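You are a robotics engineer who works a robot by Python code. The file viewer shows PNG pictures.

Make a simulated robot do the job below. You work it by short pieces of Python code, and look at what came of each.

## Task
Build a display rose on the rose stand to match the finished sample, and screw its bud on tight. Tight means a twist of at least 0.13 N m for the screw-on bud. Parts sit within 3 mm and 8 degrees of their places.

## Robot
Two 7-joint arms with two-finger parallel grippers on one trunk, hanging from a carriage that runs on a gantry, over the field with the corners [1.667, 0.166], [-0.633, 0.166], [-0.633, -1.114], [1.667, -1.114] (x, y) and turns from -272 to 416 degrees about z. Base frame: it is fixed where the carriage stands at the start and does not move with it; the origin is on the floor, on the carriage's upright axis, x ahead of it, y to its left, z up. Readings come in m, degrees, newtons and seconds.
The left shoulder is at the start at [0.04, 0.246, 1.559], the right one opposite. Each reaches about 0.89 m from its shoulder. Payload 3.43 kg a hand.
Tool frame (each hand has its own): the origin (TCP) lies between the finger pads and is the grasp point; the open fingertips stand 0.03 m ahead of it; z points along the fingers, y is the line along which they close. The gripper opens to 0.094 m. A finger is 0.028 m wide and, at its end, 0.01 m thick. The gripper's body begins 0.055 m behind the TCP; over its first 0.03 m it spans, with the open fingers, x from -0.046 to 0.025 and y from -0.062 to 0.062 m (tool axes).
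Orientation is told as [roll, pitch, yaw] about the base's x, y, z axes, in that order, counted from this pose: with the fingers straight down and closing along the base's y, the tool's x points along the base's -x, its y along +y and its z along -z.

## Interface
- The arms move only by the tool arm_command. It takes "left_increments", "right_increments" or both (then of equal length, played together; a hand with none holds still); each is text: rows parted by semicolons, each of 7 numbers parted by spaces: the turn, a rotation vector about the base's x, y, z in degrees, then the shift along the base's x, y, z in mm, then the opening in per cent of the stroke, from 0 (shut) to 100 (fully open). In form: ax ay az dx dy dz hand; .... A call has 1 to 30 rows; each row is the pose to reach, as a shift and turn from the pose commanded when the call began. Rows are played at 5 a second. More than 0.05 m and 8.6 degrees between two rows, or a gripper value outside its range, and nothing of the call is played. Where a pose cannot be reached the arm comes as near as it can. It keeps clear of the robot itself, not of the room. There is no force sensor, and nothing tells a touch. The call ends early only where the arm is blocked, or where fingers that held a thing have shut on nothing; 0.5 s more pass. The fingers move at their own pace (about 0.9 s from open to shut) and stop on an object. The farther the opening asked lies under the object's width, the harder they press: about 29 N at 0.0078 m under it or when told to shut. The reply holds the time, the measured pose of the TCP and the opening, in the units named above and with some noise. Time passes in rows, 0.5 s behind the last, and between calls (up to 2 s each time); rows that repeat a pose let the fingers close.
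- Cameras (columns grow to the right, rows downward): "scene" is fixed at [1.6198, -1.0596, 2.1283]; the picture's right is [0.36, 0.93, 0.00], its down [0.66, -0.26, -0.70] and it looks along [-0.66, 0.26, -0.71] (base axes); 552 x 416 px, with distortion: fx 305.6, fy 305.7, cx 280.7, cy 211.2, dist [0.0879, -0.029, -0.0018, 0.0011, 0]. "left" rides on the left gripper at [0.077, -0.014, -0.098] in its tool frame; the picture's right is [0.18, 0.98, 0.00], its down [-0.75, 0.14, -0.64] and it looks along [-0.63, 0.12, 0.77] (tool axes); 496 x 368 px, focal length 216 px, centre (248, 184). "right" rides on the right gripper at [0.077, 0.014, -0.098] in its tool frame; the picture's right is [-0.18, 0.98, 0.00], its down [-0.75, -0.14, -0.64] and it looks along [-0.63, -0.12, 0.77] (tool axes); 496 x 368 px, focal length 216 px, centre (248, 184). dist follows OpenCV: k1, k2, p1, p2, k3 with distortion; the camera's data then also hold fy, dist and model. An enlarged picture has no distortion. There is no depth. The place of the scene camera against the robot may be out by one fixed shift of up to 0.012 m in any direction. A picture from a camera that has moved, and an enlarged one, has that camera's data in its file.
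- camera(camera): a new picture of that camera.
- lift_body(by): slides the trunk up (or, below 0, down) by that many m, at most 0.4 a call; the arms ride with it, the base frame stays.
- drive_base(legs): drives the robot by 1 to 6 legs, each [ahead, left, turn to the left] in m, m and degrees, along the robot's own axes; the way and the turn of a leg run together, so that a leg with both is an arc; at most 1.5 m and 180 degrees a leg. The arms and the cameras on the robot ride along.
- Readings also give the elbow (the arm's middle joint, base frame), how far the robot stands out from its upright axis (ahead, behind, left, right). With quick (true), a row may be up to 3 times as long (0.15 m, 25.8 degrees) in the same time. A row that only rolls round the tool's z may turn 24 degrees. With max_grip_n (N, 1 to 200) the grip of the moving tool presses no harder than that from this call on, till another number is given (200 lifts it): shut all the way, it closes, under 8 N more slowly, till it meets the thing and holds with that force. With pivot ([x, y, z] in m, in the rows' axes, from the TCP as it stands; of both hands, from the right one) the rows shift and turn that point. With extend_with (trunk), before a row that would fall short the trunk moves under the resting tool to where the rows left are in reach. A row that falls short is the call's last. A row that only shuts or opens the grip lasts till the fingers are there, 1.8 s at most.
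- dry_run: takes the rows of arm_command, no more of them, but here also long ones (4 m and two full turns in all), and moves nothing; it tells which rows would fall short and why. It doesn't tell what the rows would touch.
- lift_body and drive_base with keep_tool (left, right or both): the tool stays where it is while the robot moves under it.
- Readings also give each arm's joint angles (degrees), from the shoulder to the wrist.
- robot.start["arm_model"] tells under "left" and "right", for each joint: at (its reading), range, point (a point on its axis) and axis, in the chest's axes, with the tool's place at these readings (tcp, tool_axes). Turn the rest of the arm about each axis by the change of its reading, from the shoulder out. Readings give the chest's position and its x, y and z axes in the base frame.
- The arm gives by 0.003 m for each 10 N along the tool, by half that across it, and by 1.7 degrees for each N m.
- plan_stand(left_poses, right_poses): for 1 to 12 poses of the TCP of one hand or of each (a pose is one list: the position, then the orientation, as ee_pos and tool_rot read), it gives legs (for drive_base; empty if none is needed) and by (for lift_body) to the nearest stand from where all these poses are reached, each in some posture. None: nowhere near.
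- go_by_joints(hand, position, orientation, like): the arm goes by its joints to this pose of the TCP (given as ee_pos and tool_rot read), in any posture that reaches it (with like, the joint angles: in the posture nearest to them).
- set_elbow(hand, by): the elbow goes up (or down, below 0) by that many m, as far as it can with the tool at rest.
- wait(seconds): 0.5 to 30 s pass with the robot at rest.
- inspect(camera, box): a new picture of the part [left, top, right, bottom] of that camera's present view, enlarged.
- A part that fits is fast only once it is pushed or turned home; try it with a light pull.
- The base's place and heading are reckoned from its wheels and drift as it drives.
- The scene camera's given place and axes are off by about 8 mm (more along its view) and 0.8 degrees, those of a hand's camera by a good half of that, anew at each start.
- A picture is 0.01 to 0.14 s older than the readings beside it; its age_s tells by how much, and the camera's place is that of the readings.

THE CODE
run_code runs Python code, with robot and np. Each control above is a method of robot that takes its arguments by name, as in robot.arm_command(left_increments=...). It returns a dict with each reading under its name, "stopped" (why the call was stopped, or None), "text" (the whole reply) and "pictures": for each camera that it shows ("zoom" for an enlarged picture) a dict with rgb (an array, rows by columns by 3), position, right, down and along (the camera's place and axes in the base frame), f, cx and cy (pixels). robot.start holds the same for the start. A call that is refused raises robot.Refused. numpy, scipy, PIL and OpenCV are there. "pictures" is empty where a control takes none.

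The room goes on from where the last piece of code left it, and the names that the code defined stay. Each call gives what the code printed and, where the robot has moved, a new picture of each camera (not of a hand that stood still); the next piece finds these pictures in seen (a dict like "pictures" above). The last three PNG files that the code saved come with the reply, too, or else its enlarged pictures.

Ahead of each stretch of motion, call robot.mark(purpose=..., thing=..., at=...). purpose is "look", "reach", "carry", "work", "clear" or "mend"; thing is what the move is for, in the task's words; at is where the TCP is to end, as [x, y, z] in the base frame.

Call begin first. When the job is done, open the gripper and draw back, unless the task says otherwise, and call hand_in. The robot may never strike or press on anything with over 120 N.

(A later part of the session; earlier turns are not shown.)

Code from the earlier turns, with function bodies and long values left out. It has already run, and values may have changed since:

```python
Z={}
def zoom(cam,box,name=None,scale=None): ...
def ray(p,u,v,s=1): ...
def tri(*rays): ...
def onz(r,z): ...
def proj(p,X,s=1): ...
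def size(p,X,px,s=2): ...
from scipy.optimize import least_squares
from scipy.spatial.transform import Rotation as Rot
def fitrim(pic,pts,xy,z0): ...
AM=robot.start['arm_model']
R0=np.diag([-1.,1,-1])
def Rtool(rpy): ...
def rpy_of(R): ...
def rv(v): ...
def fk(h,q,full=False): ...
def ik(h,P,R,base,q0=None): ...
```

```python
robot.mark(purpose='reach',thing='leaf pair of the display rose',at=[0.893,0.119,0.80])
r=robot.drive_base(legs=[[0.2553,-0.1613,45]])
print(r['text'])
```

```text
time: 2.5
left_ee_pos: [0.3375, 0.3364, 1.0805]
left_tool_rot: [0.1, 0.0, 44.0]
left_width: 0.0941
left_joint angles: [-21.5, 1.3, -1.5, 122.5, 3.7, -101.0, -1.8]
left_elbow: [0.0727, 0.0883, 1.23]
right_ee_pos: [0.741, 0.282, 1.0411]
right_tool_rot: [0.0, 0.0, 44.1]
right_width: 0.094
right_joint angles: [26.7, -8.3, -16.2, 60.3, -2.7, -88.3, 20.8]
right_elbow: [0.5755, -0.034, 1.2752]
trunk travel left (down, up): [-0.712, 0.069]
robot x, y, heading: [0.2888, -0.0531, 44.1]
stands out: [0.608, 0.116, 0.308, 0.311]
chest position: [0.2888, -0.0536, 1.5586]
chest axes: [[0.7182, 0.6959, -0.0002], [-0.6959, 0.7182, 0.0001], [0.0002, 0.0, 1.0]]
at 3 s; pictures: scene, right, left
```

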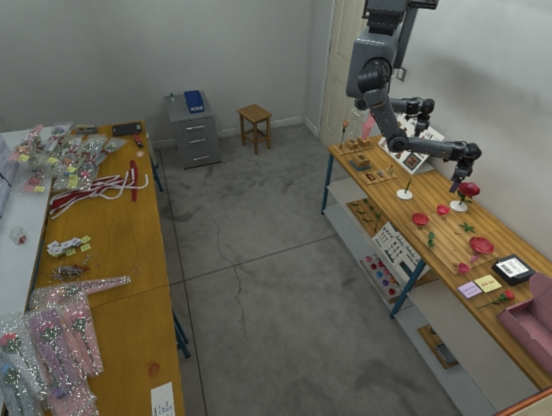

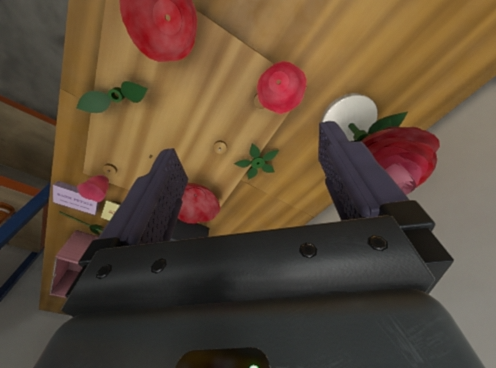

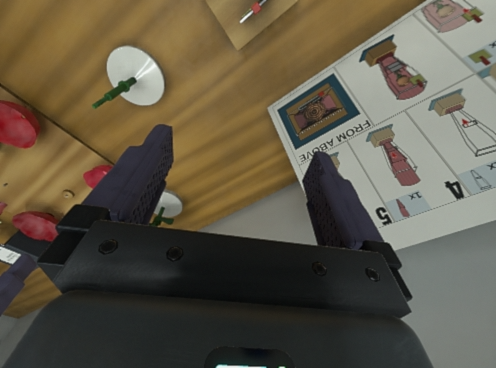

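```python
zoom('right',[225,135,291,185],'a_calyx',2)
zoom('right',[72,68,152,128],'a_leaf',2)
zoom('right',[315,88,455,198],'a_sample',2)
```

```text
at 3 s; pictures: a_calyx.png, a_leaf.png, a_sample.png
```

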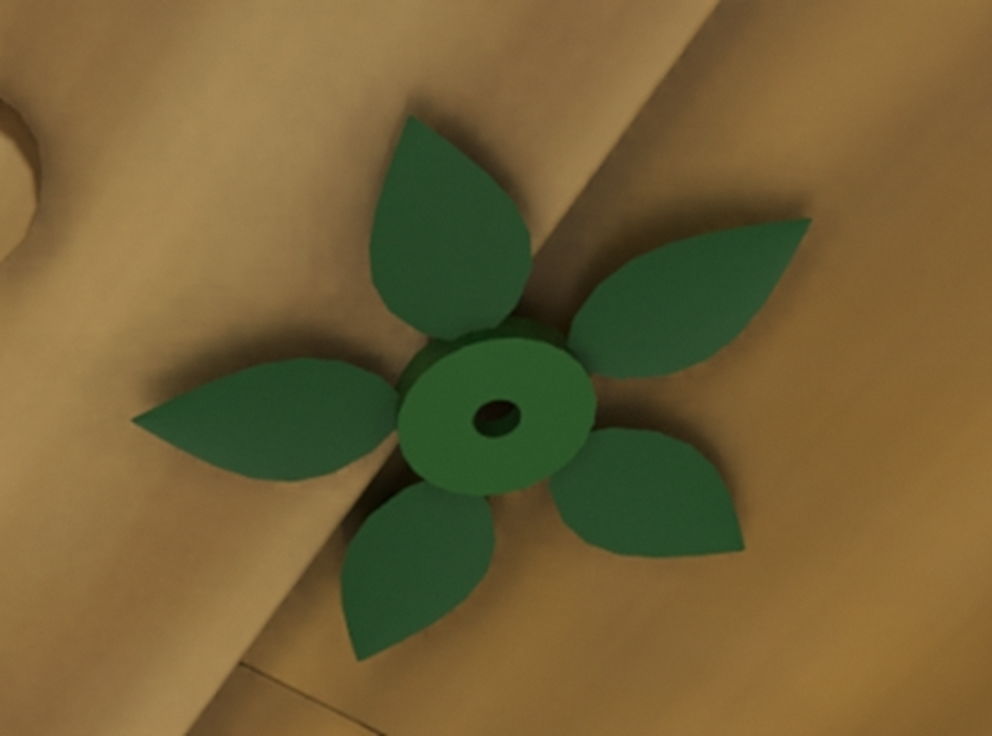

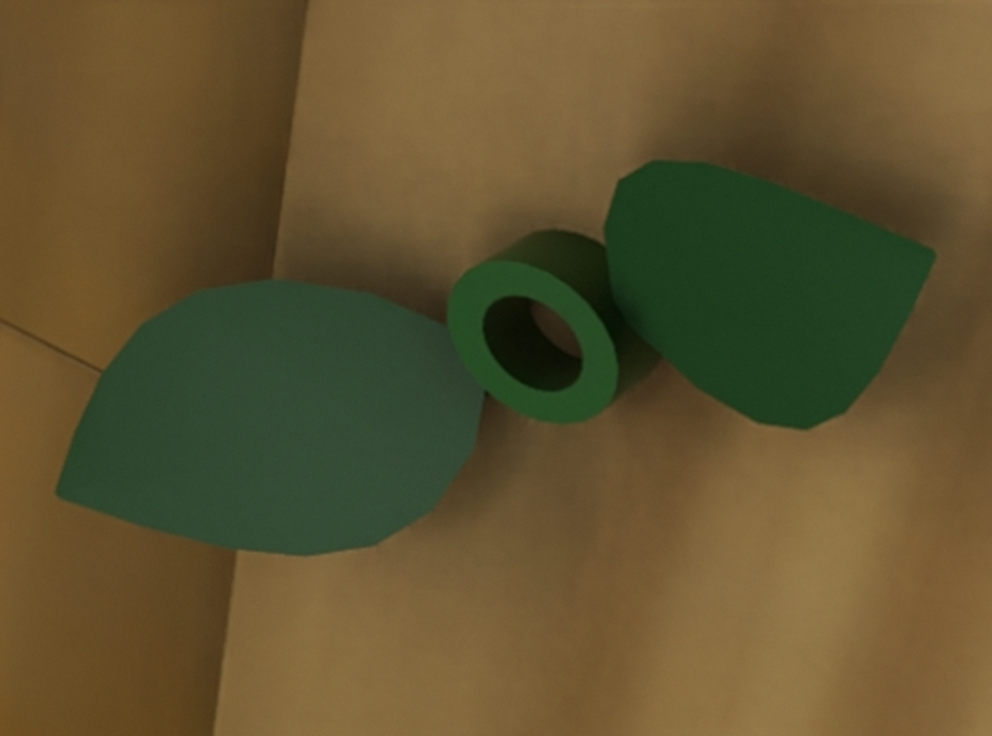

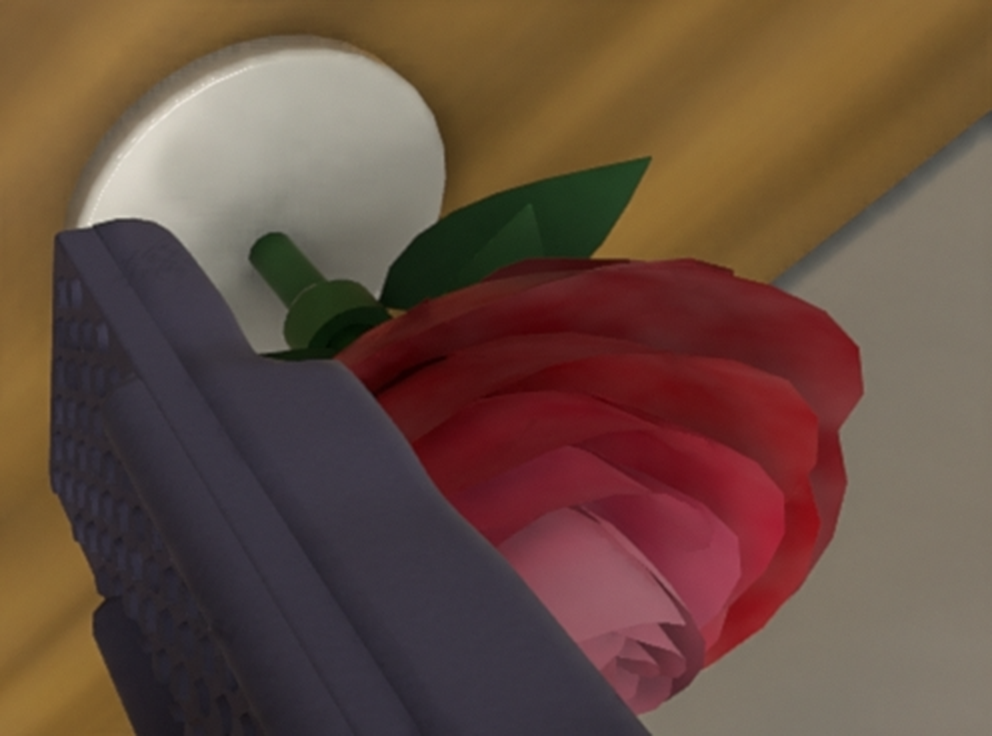

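```python
zoom('right',[112,0,204,68],'a_c2',2)
zoom('right',[244,58,320,116],'a_c3',2)
zoom('left',[82,40,178,112],'a_stem',2)
```

```text
at 3 s; pictures: a_c2.png, a_c3.png, a_stem.png
```

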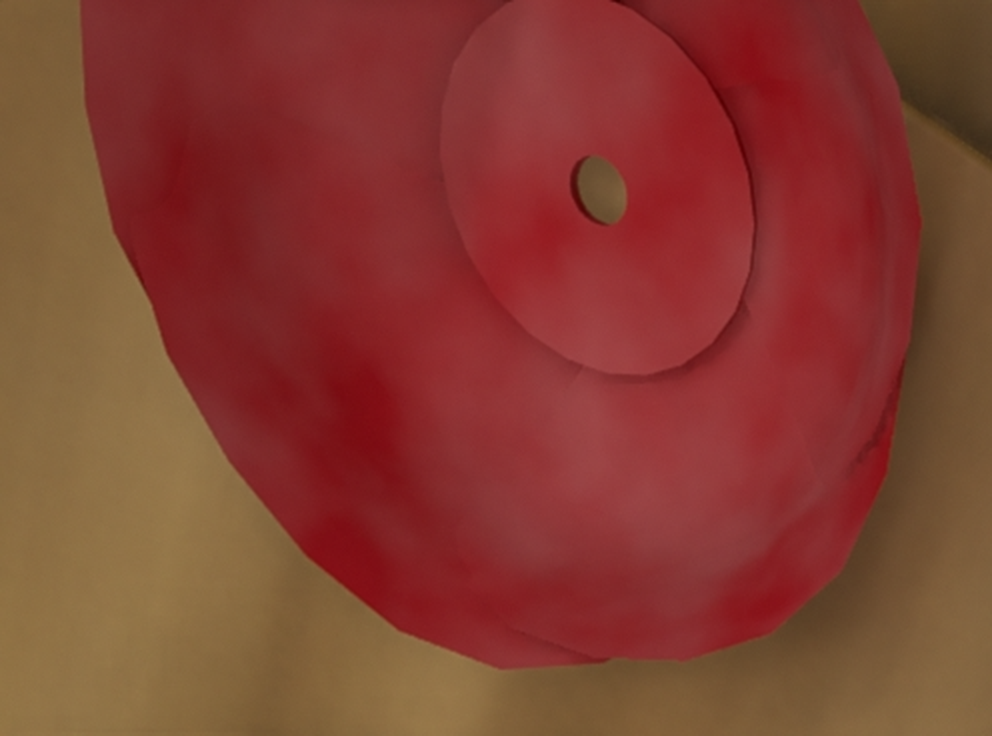

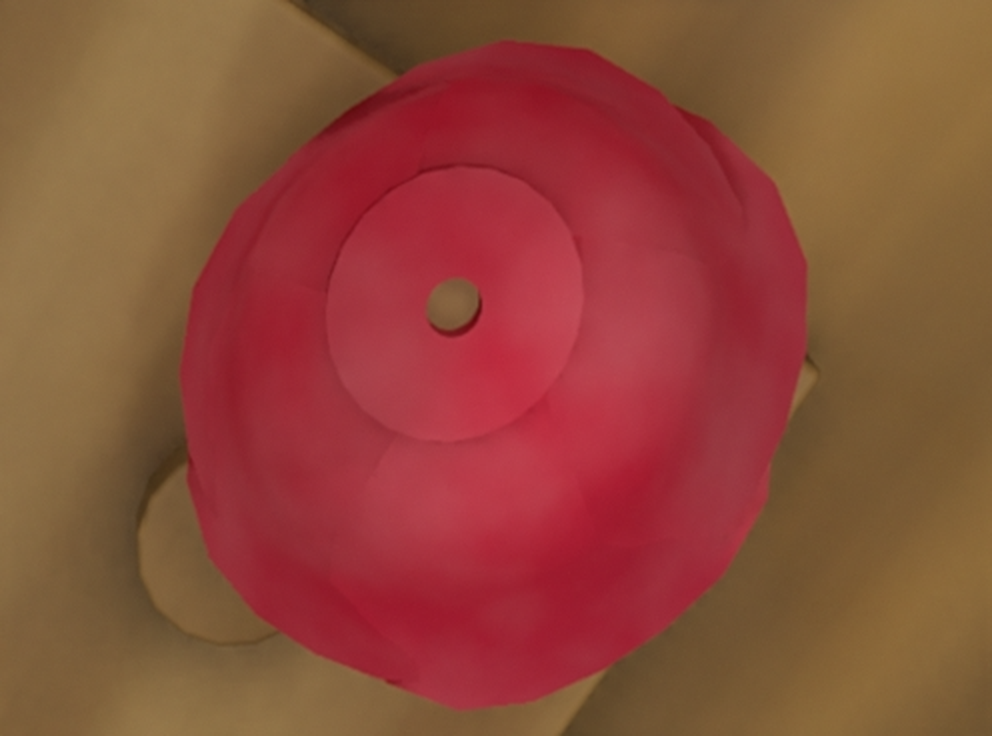

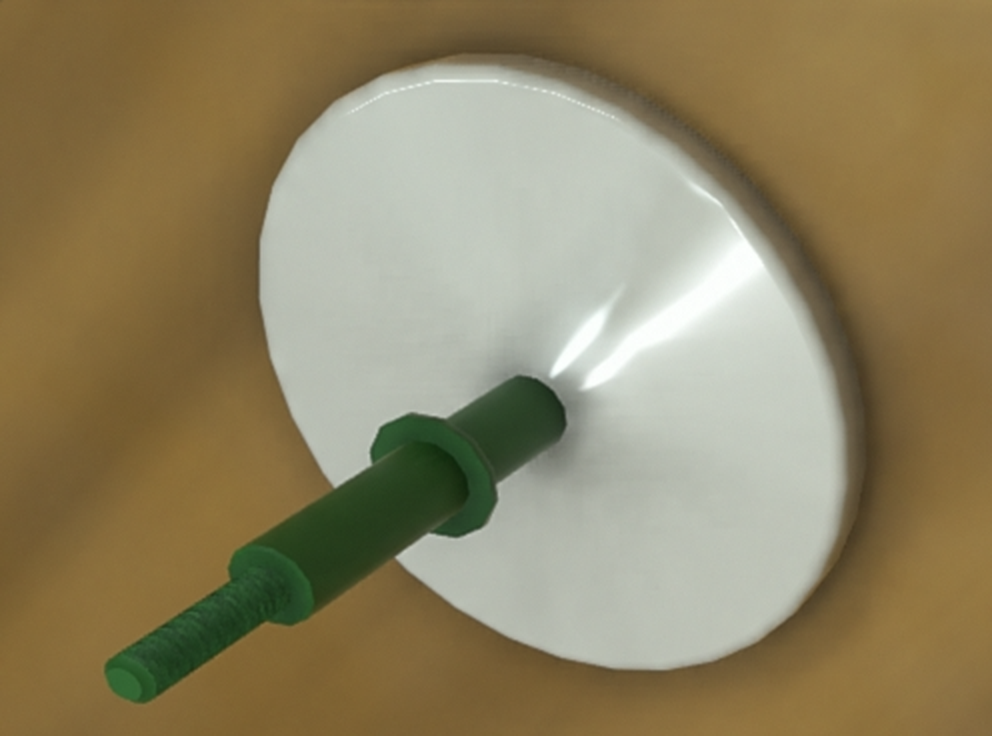

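```python
r=robot.drive_base(legs=[[0.0724,-0.2943,45.9]])
print(r['text'])
```

```text
time: 5.1
left_ee_pos: [0.3362, 0.2049, 1.0816]
left_tool_rot: [0.0, 0.0, 89.6]
left_width: 0.0941
left_joint angles: [-21.5, 1.4, -1.5, 122.5, 3.7, -101.0, -1.8]
left_elbow: [0.3264, -0.1544, 1.2329]
right_ee_pos: [0.6571, 0.4556, 1.0415]
right_tool_rot: [0.0, 0.0, 89.7]
right_width: 0.094
right_joint angles: [26.7, -8.3, -16.2, 60.4, -2.7, -88.3, 20.8]
right_elbow: [0.7701, 0.1134, 1.2741]
trunk travel left (down, up): [-0.712, 0.069]
robot x, y, heading: [0.5796, -0.098, 89.5]
stands out: [0.608, 0.115, 0.309, 0.311]
chest position: [0.5809, -0.1027, 1.5584]
chest axes: [[0.0071, 1.0, 0.0], [-1.0, 0.0071, 0.0003], [0.0003, 0.0, 1.0]]
at 5 s; pictures: scene, right, left
```

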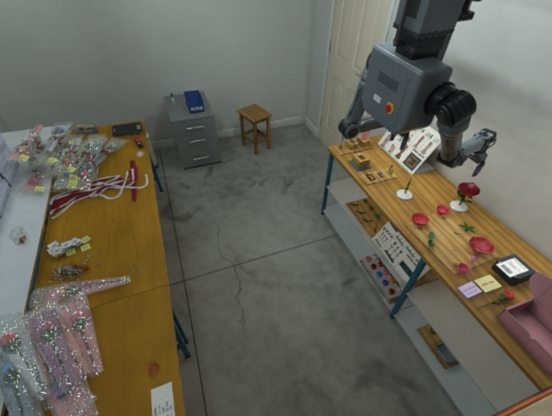

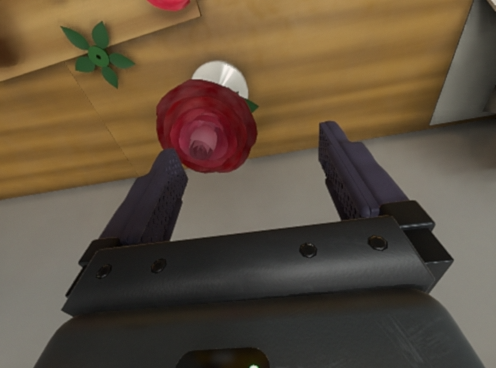

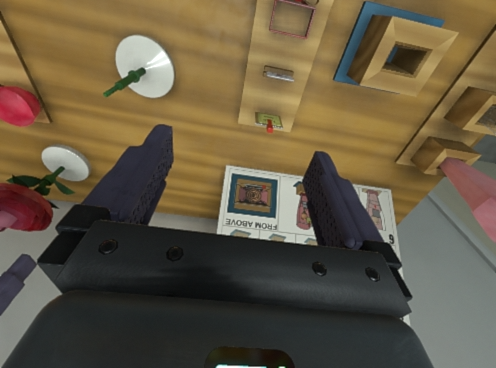

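```python
zoom('left',[92,30,188,102],'b_stem',2)
zoom('right',[135,70,279,178],'b_sample',2)
zoom('right',[50,18,146,90],'b_calyx',2)
zoom('left',[0,140,124,232],'b_sampleL',2)
```

```text
at 5 s; pictures: b_sample.png, b_calyx.png, b_sampleL.png
```

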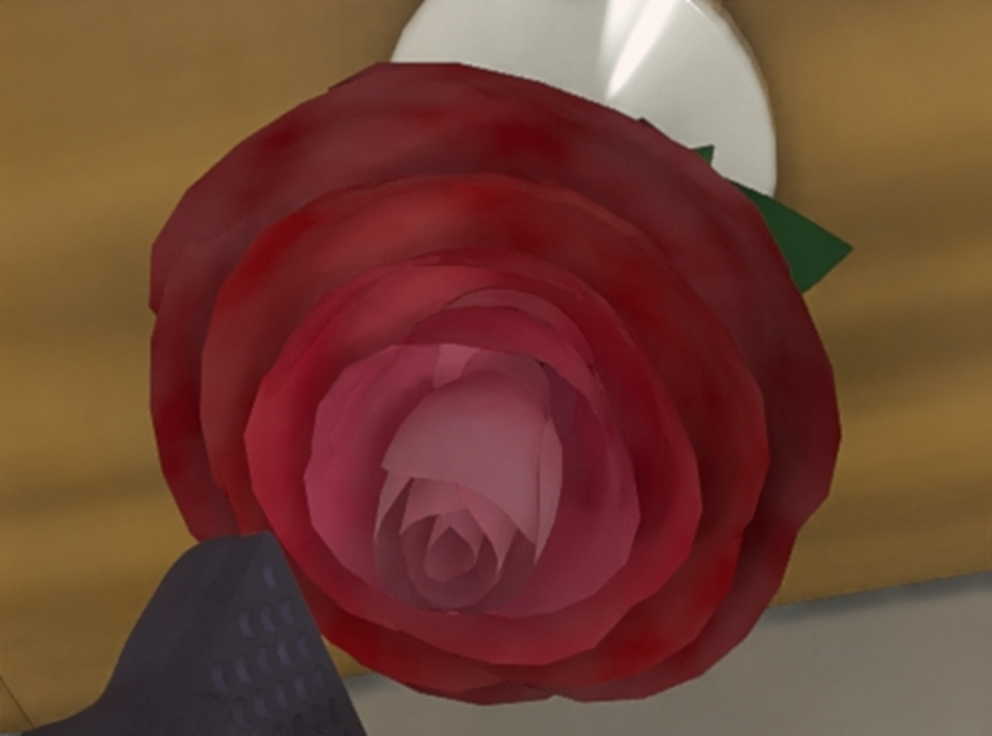

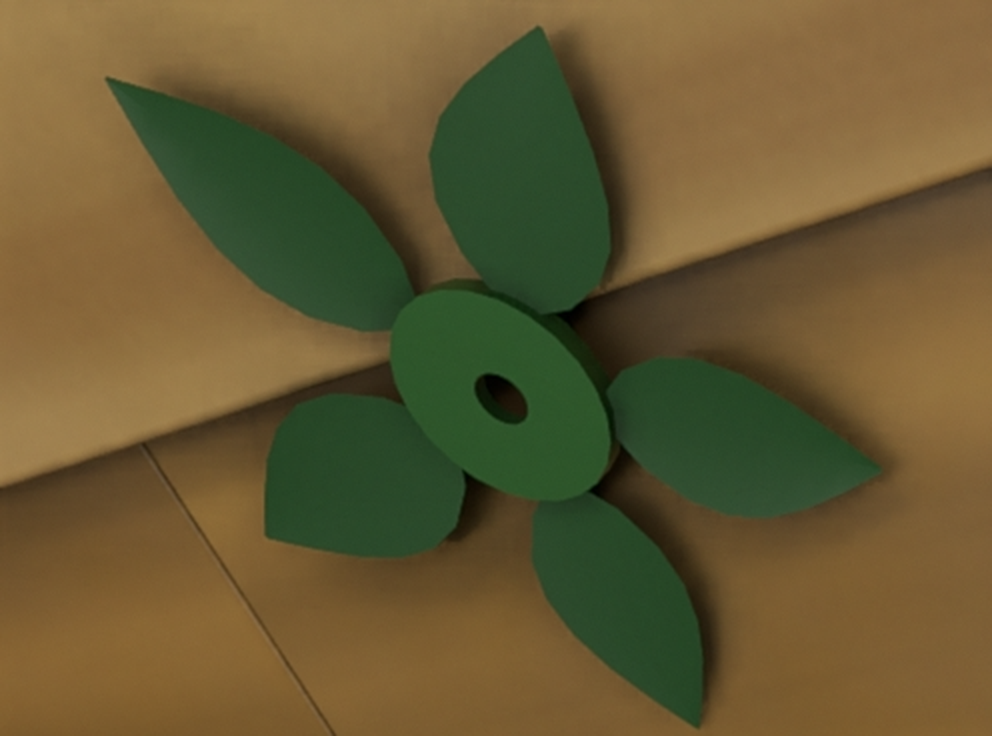

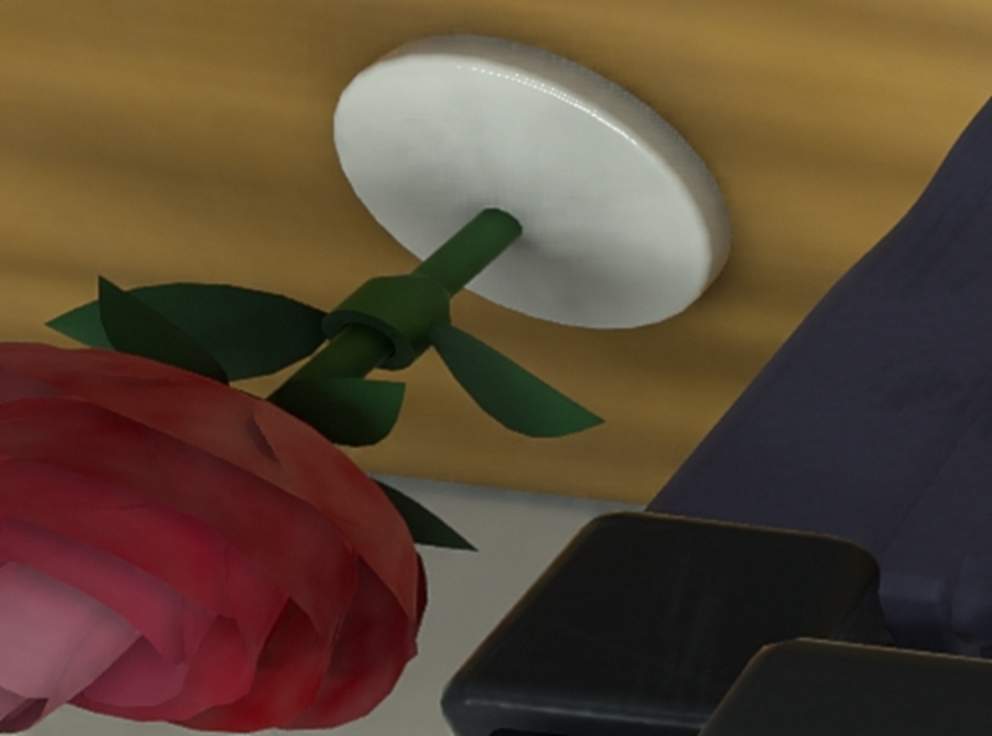

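View /workdir/runs/start0/b_stem.png

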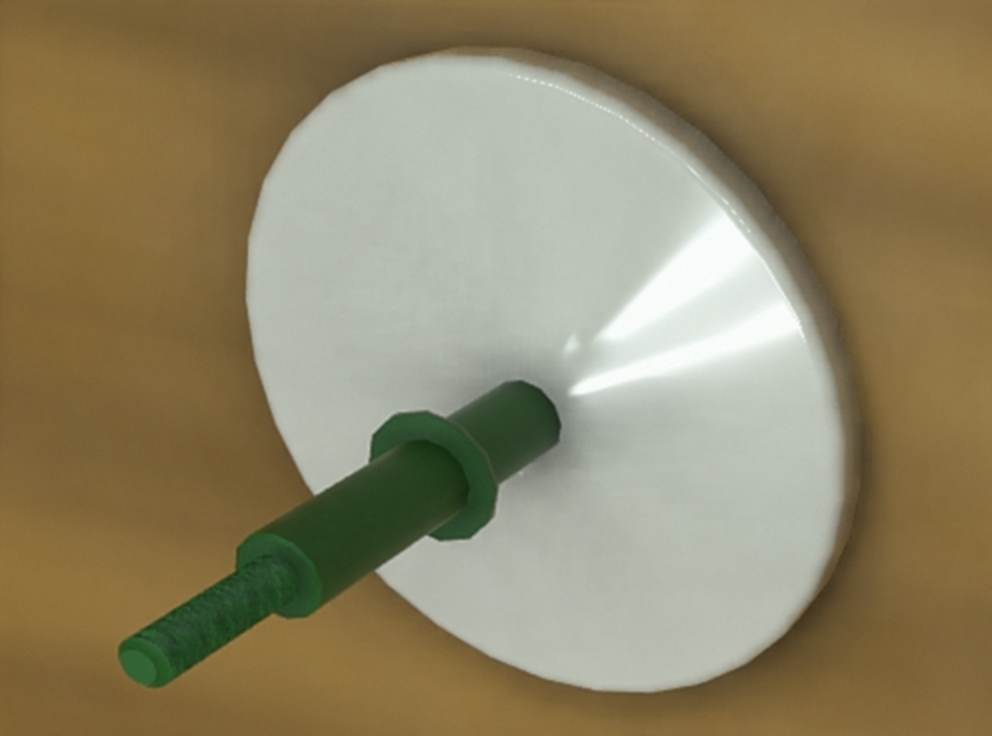

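```python
def T(*obs): return tri(*[ray(Z[n],u,v,2) for n,u,v in obs])
print('tip',T(('l_stem',442,588),('a_stem',125,684),('b_stem',139,667)))
print('root',T(('l_stem',481,293),('a_stem',535,412),('b_stem',528,416)))
C=[]
for a,b,s in [((411,116),(540,26),(580,529)),((811,219),(881,469),(685,477)),((744,549),(700,728),(884,581)),((359,660),(266,537),(904,705)),((132,420),(106,77),(714,676))]:
    x,e=T(('a_calyx',*a),('b_calyx',*b),('s_p3',*s));C.append(x);print(x,e)
h,e=T(('a_calyx',497,418),('b_calyx',501,398),('s_p3',758,584));print('hub',h,e)
C=np.array(C);c=C.mean(0);n=np.linalg.svd(C-c)[2][2];n*=np.sign(n[2]);print('centre',c,'n',n,'hub above tips',(h-c)@n,np.linalg.norm(C-c,axis=1),np.degrees(np.arctan2(*(C-c)[:,[1,0]].T)))
print('hub d',size(Z['a_calyx'],h,198),'hole',size(Z['a_calyx'],h,49))
sr,e=T(('a_sample',270,253),('b_sampleL',500,223),('s_sample',424,578));print('sample root',sr,e)
def rel(x): 
    d=x[0]-sr; return np.hypot(*d[:2]).round(4),np.degrees(np.arctan2(d[1],d[0])).round(1),x[0][2].round(4),x[1]
print('leafA',rel(T(('a_sample',651,156),('b_sampleL',605,421),('s_sample2',400,245),('b_sample',852,248))))
print('leafB',rel(T(('b_sampleL',46,324),('s_sample2',856,680))))
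print('sep1',rel(T(('a_sample',531,204),('b_sampleL',404,382),('b_sample',713,145))))
print('sep2',rel(T(('b_sampleL',100,276),('s_sample2',520,466))))
print('bud top',rel(T(('b_sample',450,552),('s_sample',622,228))))
print('leaf',T(('a_leaf',533,343),('s_p1',608,630)),T(('a_leaf',935,253),('s_p1',635,461)),T(('a_leaf',57,494),('s_p1',616,752)))
print('c2',T(('a_c2',599,190),('s_p1',395,313)))
print('c3',onz(ray(Z['a_c3'],454,307,2),.769), size(Z['a_c3'],[.733,.335,.769],55),size(Z['a_c3'],[.733,.335,.769],255))
```

```text
tip (array([0.5058, 0.24  , 0.9101]), [2.3, 1.7, 0.7])
root (array([0.5063, 0.2403, 0.7861]), [2.0, 1.7, 0.6])
[0.8434 0.3605 0.7664] [1.8, 1.3, 0.7]
[0.8314 0.4193 0.7543] [2.4, 1.3, 1.4]
[0.8836 0.449  0.7498] [2.6, 0.9, 2.2]
[0.9281 0.4083 0.7585] [2.5, 1.0, 2.6]
[0.9039 0.3541 0.7676] [2.1, 1.1, 1.4]
hub [0.878  0.3986 0.7627] [2.2, 1.1, 1.7]
centre [0.8781 0.3982 0.7593] n [-0.0155  0.1859  0.9825] hub above tips 0.0033897091307354887 [0.0517 0.0514 0.0519 0.051  0.0518] [-132.6139  155.7578   83.7822   11.3982  -59.7048]
hub d 0.028212813659926263 hole 0.006981958936042357
sample root [0.7161 0.4864 0.7742] [3.7, 2.6, 3.2]
leafA (np.float64(0.0654), np.float64(176.4), np.float64(0.841), [3.6, 3.1, 4.2, 2.1])
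leafB (np.float64(0.066), np.float64(-5.5), np.float64(0.8402), [1.9, 1.9])
sep1 (np.float64(0.0564), np.float64(-146.6), np.float64(0.8722), [0.8, 1.4, 0.9])
sep2 (np.float64(0.0524), np.float64(-74.2), np.float64(0.8651), [2.0, 2.0])
bud top (np.float64(0.0018), np.float64(97.4), np.float64(0.9403), [0.4, 0.4])
leaf (array([0.8907, 0.1235, 0.7759]), [0.6, 0.6]) (array([0.8439, 0.1676, 0.7887]), [0.2, 0.2]) (array([0.9379, 0.0802, 0.7902]), [0.0, 0.0])
c2 (array([0.748 , 0.1577, 0.7661]), [0.4, 0.4])
c3 [0.7283 0.3354 0.769 ] 0.0069848391554842475 0.03238425426633605
at 5 s; pictures: none, as the robot has not moved
```

```python
from scipy.spatial.transform import Slerp
for i in range(3):
    c=robot.camera(camera='right');p=c['pictures']['right'];print(p['position'],p['along'],c.get('right_ee_pos'),list(c.keys()))
CMD={h:[np.array(r[h+'_ee_pos']),Rtool(r[h+'_tool_rot']),100.] for h in('left','right')}
def ang(A,B): return np.degrees(Rot.from_matrix(B@A.T).magnitude())
def path(h,wps,n=None,step=0.04,astep=7.5,blend=0.25,ease=True):
    W=[CMD[h]]+[[np.array(w[0],float),w[1],float(w[2])] for w in wps]
    seg=[max(np.linalg.norm(b[0]-a[0])/step,ang(a[1],b[1])/astep,1e-3) for a,b in zip(W,W[1:])]
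    s=np.r_[0,np.cumsum(seg)];Ltot=s[-1]
    N=n or max(1,int(np.ceil(Ltot+(1 if ease and Ltot>0.6 else 0))))
    w=np.ones(N)
    if ease and N>=3: w[0]=w[-1]=0.5
    t=np.cumsum(w)/w.sum()*Ltot;t[-1]=Ltot
    sl=Slerp(s,Rot.from_matrix([x[1] for x in W]));P=np.array([x[0] for x in W]);G=[x[2] for x in W]
    out=[]
    for ti in t:
        b=min(blend*2,ti,Ltot-ti);tt=np.linspace(ti-b,ti+b,9)
        out.append([np.array([np.interp(tt,s,P[:,k]).mean() for k in range(3)]),sl(min(ti,Ltot)).as_matrix(),float(np.interp(ti,s,G))])
    return out
def rows(h,ps):
    P0,Rr,_=CMD[h]
    return '; '.join(' '.join('%.3f'%v for v in np.r_[np.degrees(Rot.from_matrix(R@Rr.T).as_rotvec()),(P-P0)*1000,g]) for P,R,g in ps)
LAST=r
def play(right=None,left=None,dry=False,**kw):
    global LAST
    a={}
    if right: a['right_increments']=rows('right',right)
    if left: a['left_increments']=rows('left',left)
    if dry:
        o=robot.dry_run(**a);print(o['text']);return o
    o=robot.arm_command(**a,**kw);LAST=o
    for h,ps in(('right',right),('left',left)):
        if ps:
            CMD[h]=[ps[-1][0].copy(),ps[-1][1].copy(),ps[-1][2]]
            print(h,'pos',o[h+'_ee_pos'],'rot',o[h+'_tool_rot'],'w',o[h+'_width'],'err mm',np.round((np.array(o[h+'_ee_pos'])-CMD[h][0])*1000,1),'deg',round(ang(Rtool(o[h+'_tool_rot']),CMD[h][1]),2),'q',o[h+'_joint angles'])
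    print('t',o['time'],'stopped',o['stopped'],'chest',o['chest position'])
    if o['stopped']: print(o['text'])
    return o
STEM=np.array([0.508,0.241])
d=np.array([np.cos(np.radians(55)),np.sin(np.radians(55))])
PL=np.r_[STEM-0.145*d,0.885+0.12]
pl=path('left',[(PL,Rtool([0,-70,55]),100)])
pr=path('right',[([0.891,0.1235,1.01],Rtool([0,0,137]),60)],n=len(pl))
print(len(pl));play(pr,pl,dry=True)
print(ik('left',PL,Rtool([0,-70,55]),(.58,-.1,1.558,90),r['left_joint angles']))
```

```text
[0.6431 0.3797 1.1394] [ 0.1228  0.6299 -0.7669] None ['stopped', 'text', 'taken', 'pictures']
[0.6431 0.3797 1.1394] [ 0.1228  0.6299 -0.7669] None ['stopped', 'text', 'taken', 'pictures']
[0.6431 0.3797 1.1394] [ 0.1228  0.6299 -0.7669] None ['stopped', 'text', 'taken', 'pictures']
12
left hand would fall short: row 3, 4, 5, 6, 7, 8, 9, 10, 11, 12 (row 3: the arm would meet the robot's body; short by 0.006 m and 4.0 degrees; another posture of the arm reaches the last pose; with extend_with the robot looks for a place from which the rows are in reach)
(array([-40.,  34., -30., 102.,   8.,  18.,   8.]), 0.0)
at 5 s; pictures: scene
```

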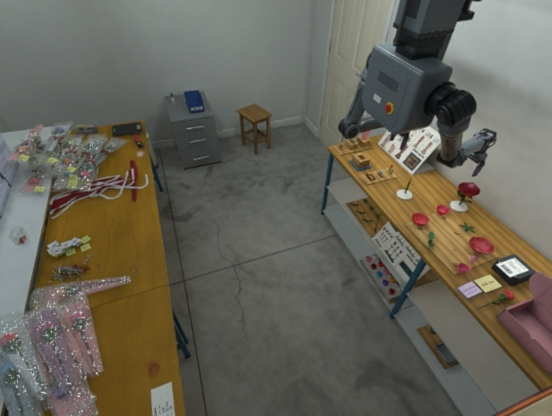

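```python
for mid in [([0.35,0.17,1.03],[0,-35,65]),([0.34,0.15,1.02],[0,-50,55]),([0.37,0.17,1.04],[0,-40,50])]:
    pl=path('left',[(mid[0],Rtool(mid[1]),100),(PL,Rtool([0,-70,55]),100)])
    pr=path('right',[([0.891,0.1235,1.01],Rtool([0,0,137]),60)],n=len(pl))
    print(len(pl));play(pr,pl,dry=True)
```

```text
12
left hand would fall short: row 3, 4, 5, 6, 7, 8, 9, 10, 11, 12 (row 3: the arm would meet the robot's body; short by 0.004 m and 3.0 degrees; another posture of the arm reaches the last pose; with extend_with the robot looks for a place from which the rows are in reach)
12
left hand would fall short: row 3, 4, 5, 6, 7, 8, 9, 10, 11, 12 (row 3: the arm would meet the robot's body; short by 0.007 m and 6.0 degrees; another posture of the arm reaches the last pose; with extend_with the robot looks for a place from which the rows are in reach)
13
left hand would fall short: row 4, 5, 6, 7, 8, 9, 10, 11, 12, 13 (row 4: the arm would meet the robot's body; short by 0.008 m and 7.0 degrees; another posture of the arm reaches the last pose; with extend_with the robot looks for a place from which the rows are in reach)
at 5 s; pictures: scene
```

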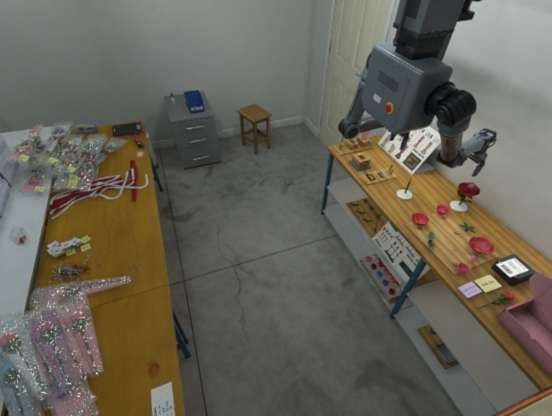

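```python
P0=CMD['left'][0]
for n,P,rr in [('pitch',P0,[0,-70,89.6]),('yaw',P0,[0,0,55]),('down',P0+[0,0,-.08],[0,0,89.6]),('shift',PL,[0,0,89.6]),('pitch fwd',P0+[0,.1,-0.03],[0,-70,89.6])]:
    print(n,end=': ');play(None,path('left',[(P,Rtool(rr),100)]),dry=True)
print('alone',end=': ');play(None,path('left',[(PL,Rtool([0,-70,55]),100)]),dry=True)
print('right',end=': ');play(path('right',[([0.891,0.1235,1.01],Rtool([0,0,137]),60)]),None,dry=True)
```

```text
pitch: every row is in reach
yaw: left hand would fall short: row 3, 4, 5, 6 (row 3: the arm would meet the robot's body; short by 0.0 m and 9.0 degrees; another posture of the arm reaches the last pose; with extend_with the robot looks for a place from which the rows are in reach)
down: every row is in reach
shift: every row is in reach
pitch fwd: every row is in reach
alone: left hand would fall short: row 3, 4, 5, 6, 7, 8, 9, 10, 11, 12 (row 3: the arm would meet the robot's body; short by 0.007 m and 4.0 degrees; another posture of the arm reaches the last pose; with extend_with the robot looks for a place from which the rows are in reach)
right: every row is in reach
at 5 s; pictures: scene
```

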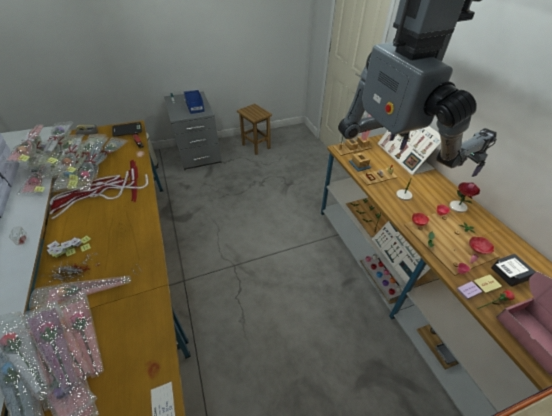

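```python
for mid in [([0.38,0.16,1.04],[0,-35,89.6]),([0.36,0.17,1.04],[0,-50,89.6]),([0.41,0.15,1.02],[0,-40,80])]:
  for yaw in (55,65):
    d=np.array([np.cos(np.radians(yaw)),np.sin(np.radians(yaw))]);PL=np.r_[STEM-0.145*d,0.885+0.12]
    pl=path('left',[(mid[0],Rtool(mid[1]),100),(PL,Rtool([0,-70,yaw]),100)])
    print(mid,yaw,len(pl),end=' ');play(None,pl,dry=True)
```

```text
([0.38, 0.16, 1.04], [0, -35, 89.6]) 55 13 every row is in reach
([0.38, 0.16, 1.04], [0, -35, 89.6]) 65 12 every row is in reach
([0.36, 0.17, 1.04], [0, -50, 89.6]) 55 13 every row is in reach
([0.36, 0.17, 1.04], [0, -50, 89.6]) 65 12 every row is in reach
([0.41, 0.15, 1.02], [0, -40, 80]) 55 12 every row is in reach
([0.41, 0.15, 1.02], [0, -40, 80]) 65 11 every row is in reach
at 5 s; pictures: scene
```

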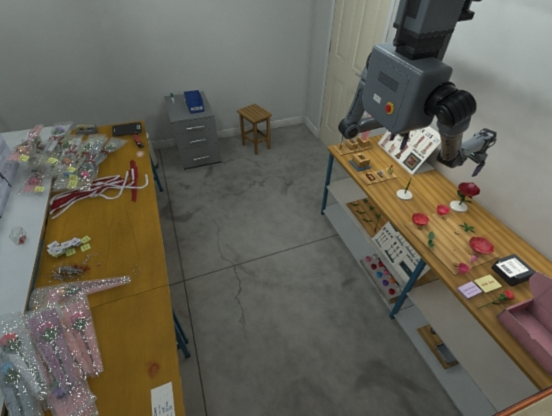

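```python
VIEWS=[]
def keep(o,name):
    for h in('left','right'):
        if h in o['pictures']: VIEWS.append((name,h,o['pictures'][h],np.array(o[h+'_ee_pos']),Rtool(o[h+'_tool_rot'])))
d=np.array([np.cos(np.radians(55)),np.sin(np.radians(55))]);PL=np.r_[STEM-0.145*d,0.885+0.12]
pl=path('left',[([0.38,0.16,1.04],Rtool([0,-35,89.6]),100),(PL,Rtool([0,-70,55]),100)])
pr=path('right',[([0.891,0.1235,1.0],Rtool([0,0,137]),55)],n=len(pl))
robot.mark(purpose='reach',thing='leaf pair',at=[0.891,0.1235,0.795])
o=play(pr[:7],pl[:7]);keep(o,'m1')
```

```text
right pos [0.7853, 0.2761, 1.0182] rot [-0.1, -0.4, 115.4] w 0.0711 err mm [ 1.5  0.4 -0.8] deg 0.42 q [-8.3, -0.9, -1.9, 101.5, -20.6, -93.0, -3.5]
left pos [0.3907, 0.152, 1.0296] rot [-2.7, -42.4, 84.3] w 0.0941 err mm [ 1.1  0.1 -2.9] deg 0.26 q [-45.2, 23.3, -22.8, 120.7, 18.4, -29.4, 10.2]
t 7.0 stopped None chest [0.5814, -0.1013, 1.5592]
at 7 s; pictures: scene, right, left
```

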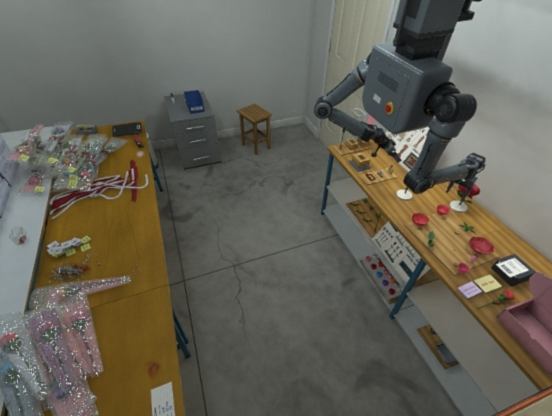

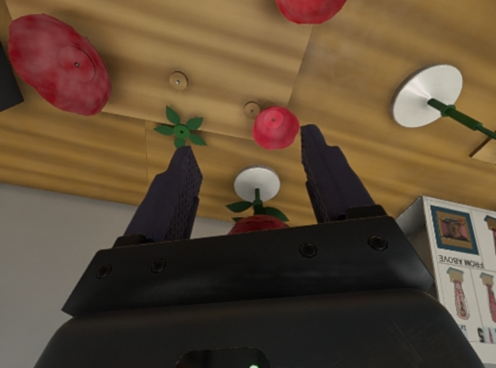

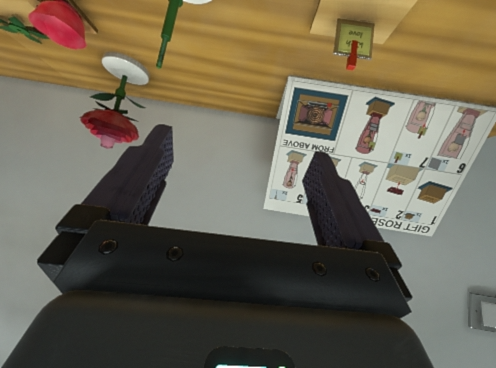

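```python
zoom('right',[0,10,144,118],'c_c1',2)
zoom('right',[130,66,250,156],'c_calyx',2)
zoom('right',[230,95,310,155],'c_c3',2)
print(Z['c_c1']['position'],o['pictures']['right']['position'],seen['right']['position'])
```

```text
Traceback (most recent call last):
  File "code21", line 5, in <module>
    print(Z['c_c1']['position'],o['pictures']['right']['position'],seen['right']['position'])
                                ~~~~~~~~~~~~~^^^^^^^^^
KeyError: 'right'
at 7 s; pictures: c_c1.png, c_calyx.png, c_c3.png
```

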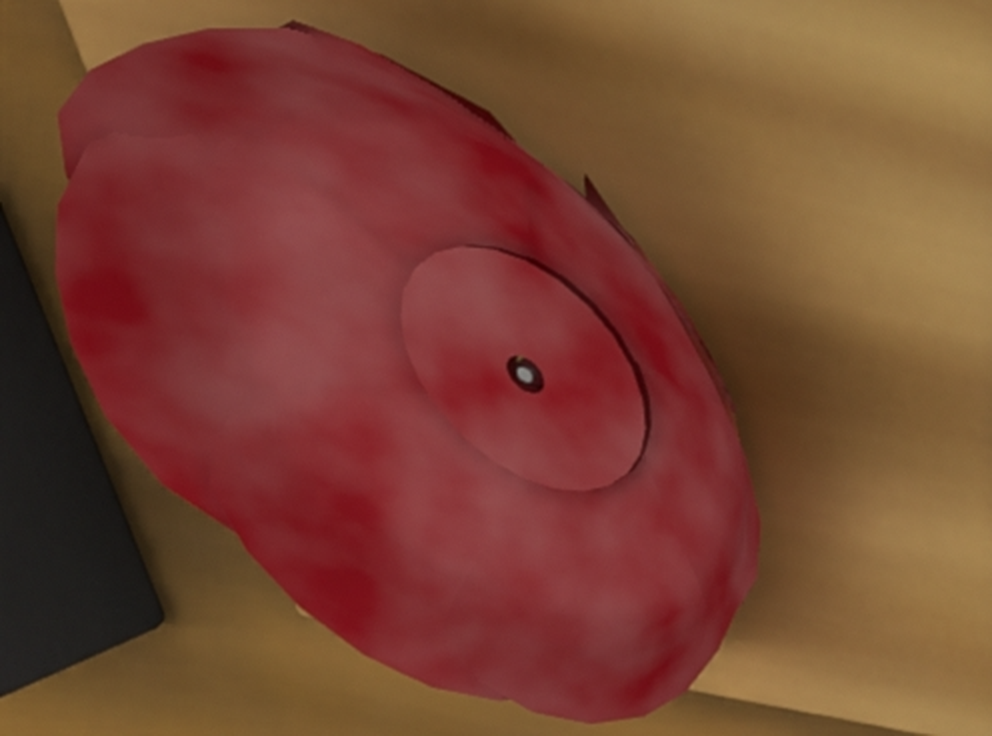

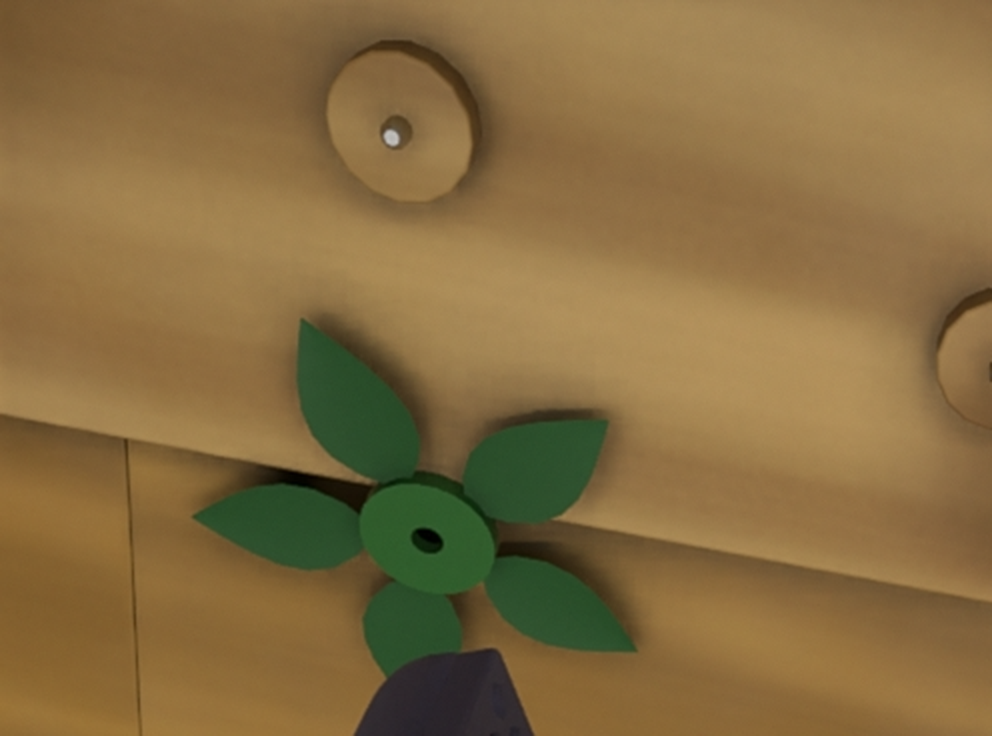

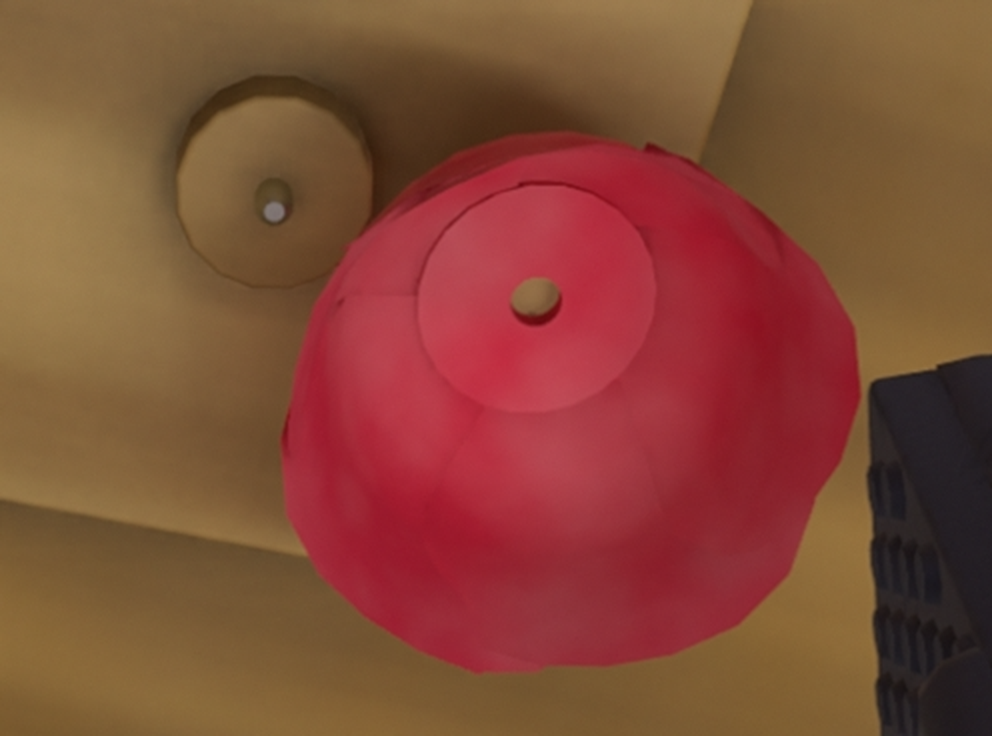

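```python
zoom('right',[380,58,496,145],'c_stemR',2)
zoom('left',[125,0,225,75],'c_stem',2)
zoom('left',[50,52,184,152],'c_sampleL',2)
zoom('right',[210,162,310,237],'c_sample',2)
```

```text
at 7 s; pictures: c_stem.png, c_sampleL.png, c_sample.png
```

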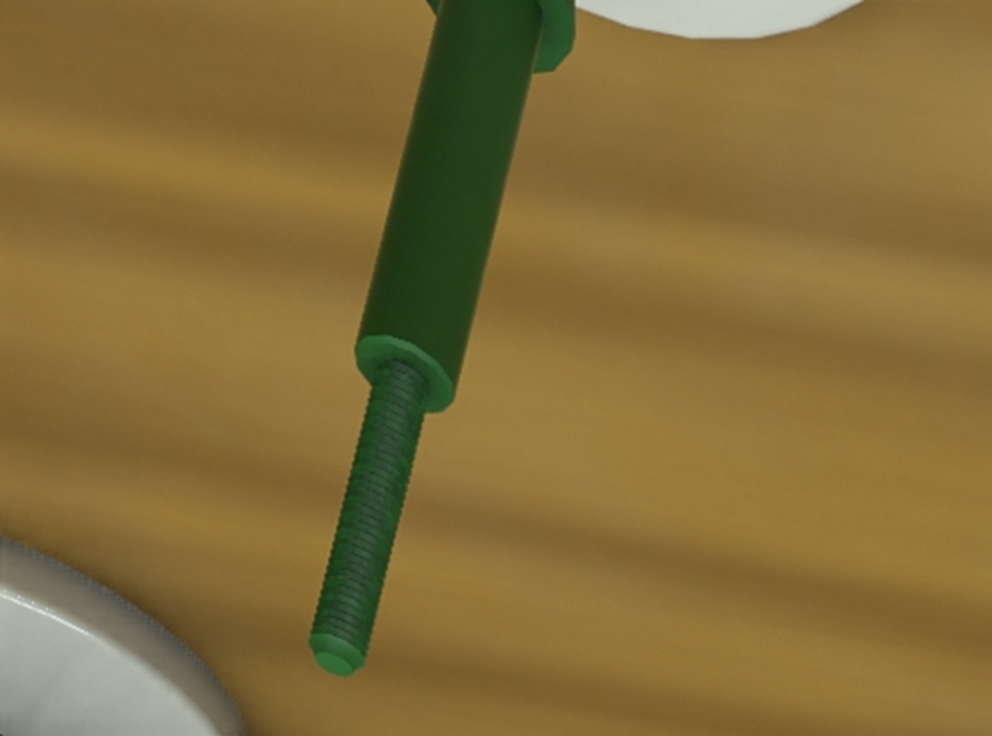

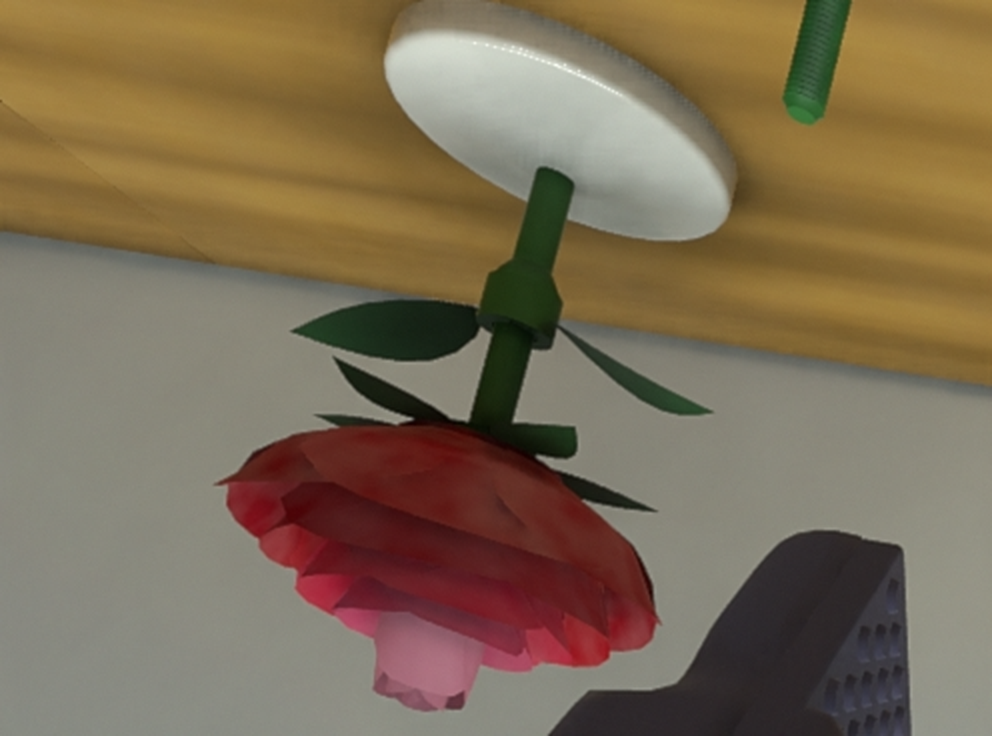

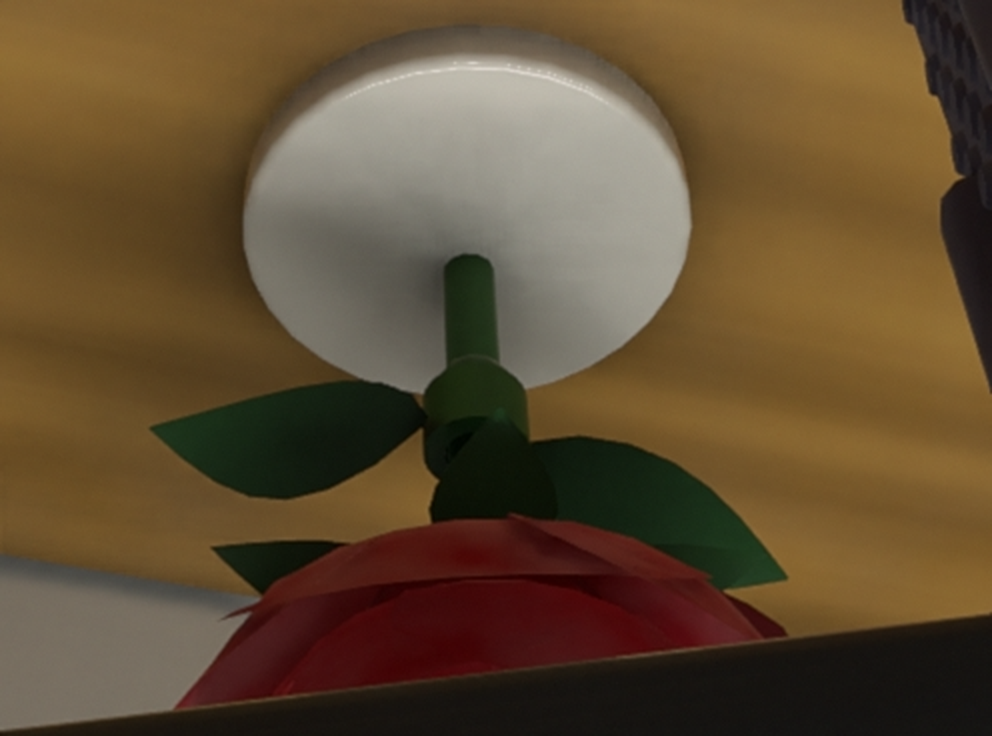

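```python
print(Z['c_c1']['position'],seen.get('right',{}).get('position'))
o=play(pr[7:],pl[7:])
```

```text
[0.8048 0.2001 1.1157] [0.8048 0.2001 1.1157]
right pos [0.8925, 0.1217, 1.0013] rot [0.1, -0.1, 136.5] w 0.053 err mm [ 1.5 -1.8  1.3] deg 0.52 q [-29.1, -10.5, 25.0, 116.0, -39.0, -84.1, -35.0]
left pos [0.4274, 0.1223, 1.0031] rot [0.4, -70.2, 54.6] w 0.0941 err mm [ 2.6  0.1 -1.9] deg 0.24 q [-40.8, 33.0, -28.8, 101.3, 7.0, 18.8, 7.4]
t 8.7 stopped None chest [0.5813, -0.1014, 1.5592]
at 9 s; pictures: scene, right, left
```

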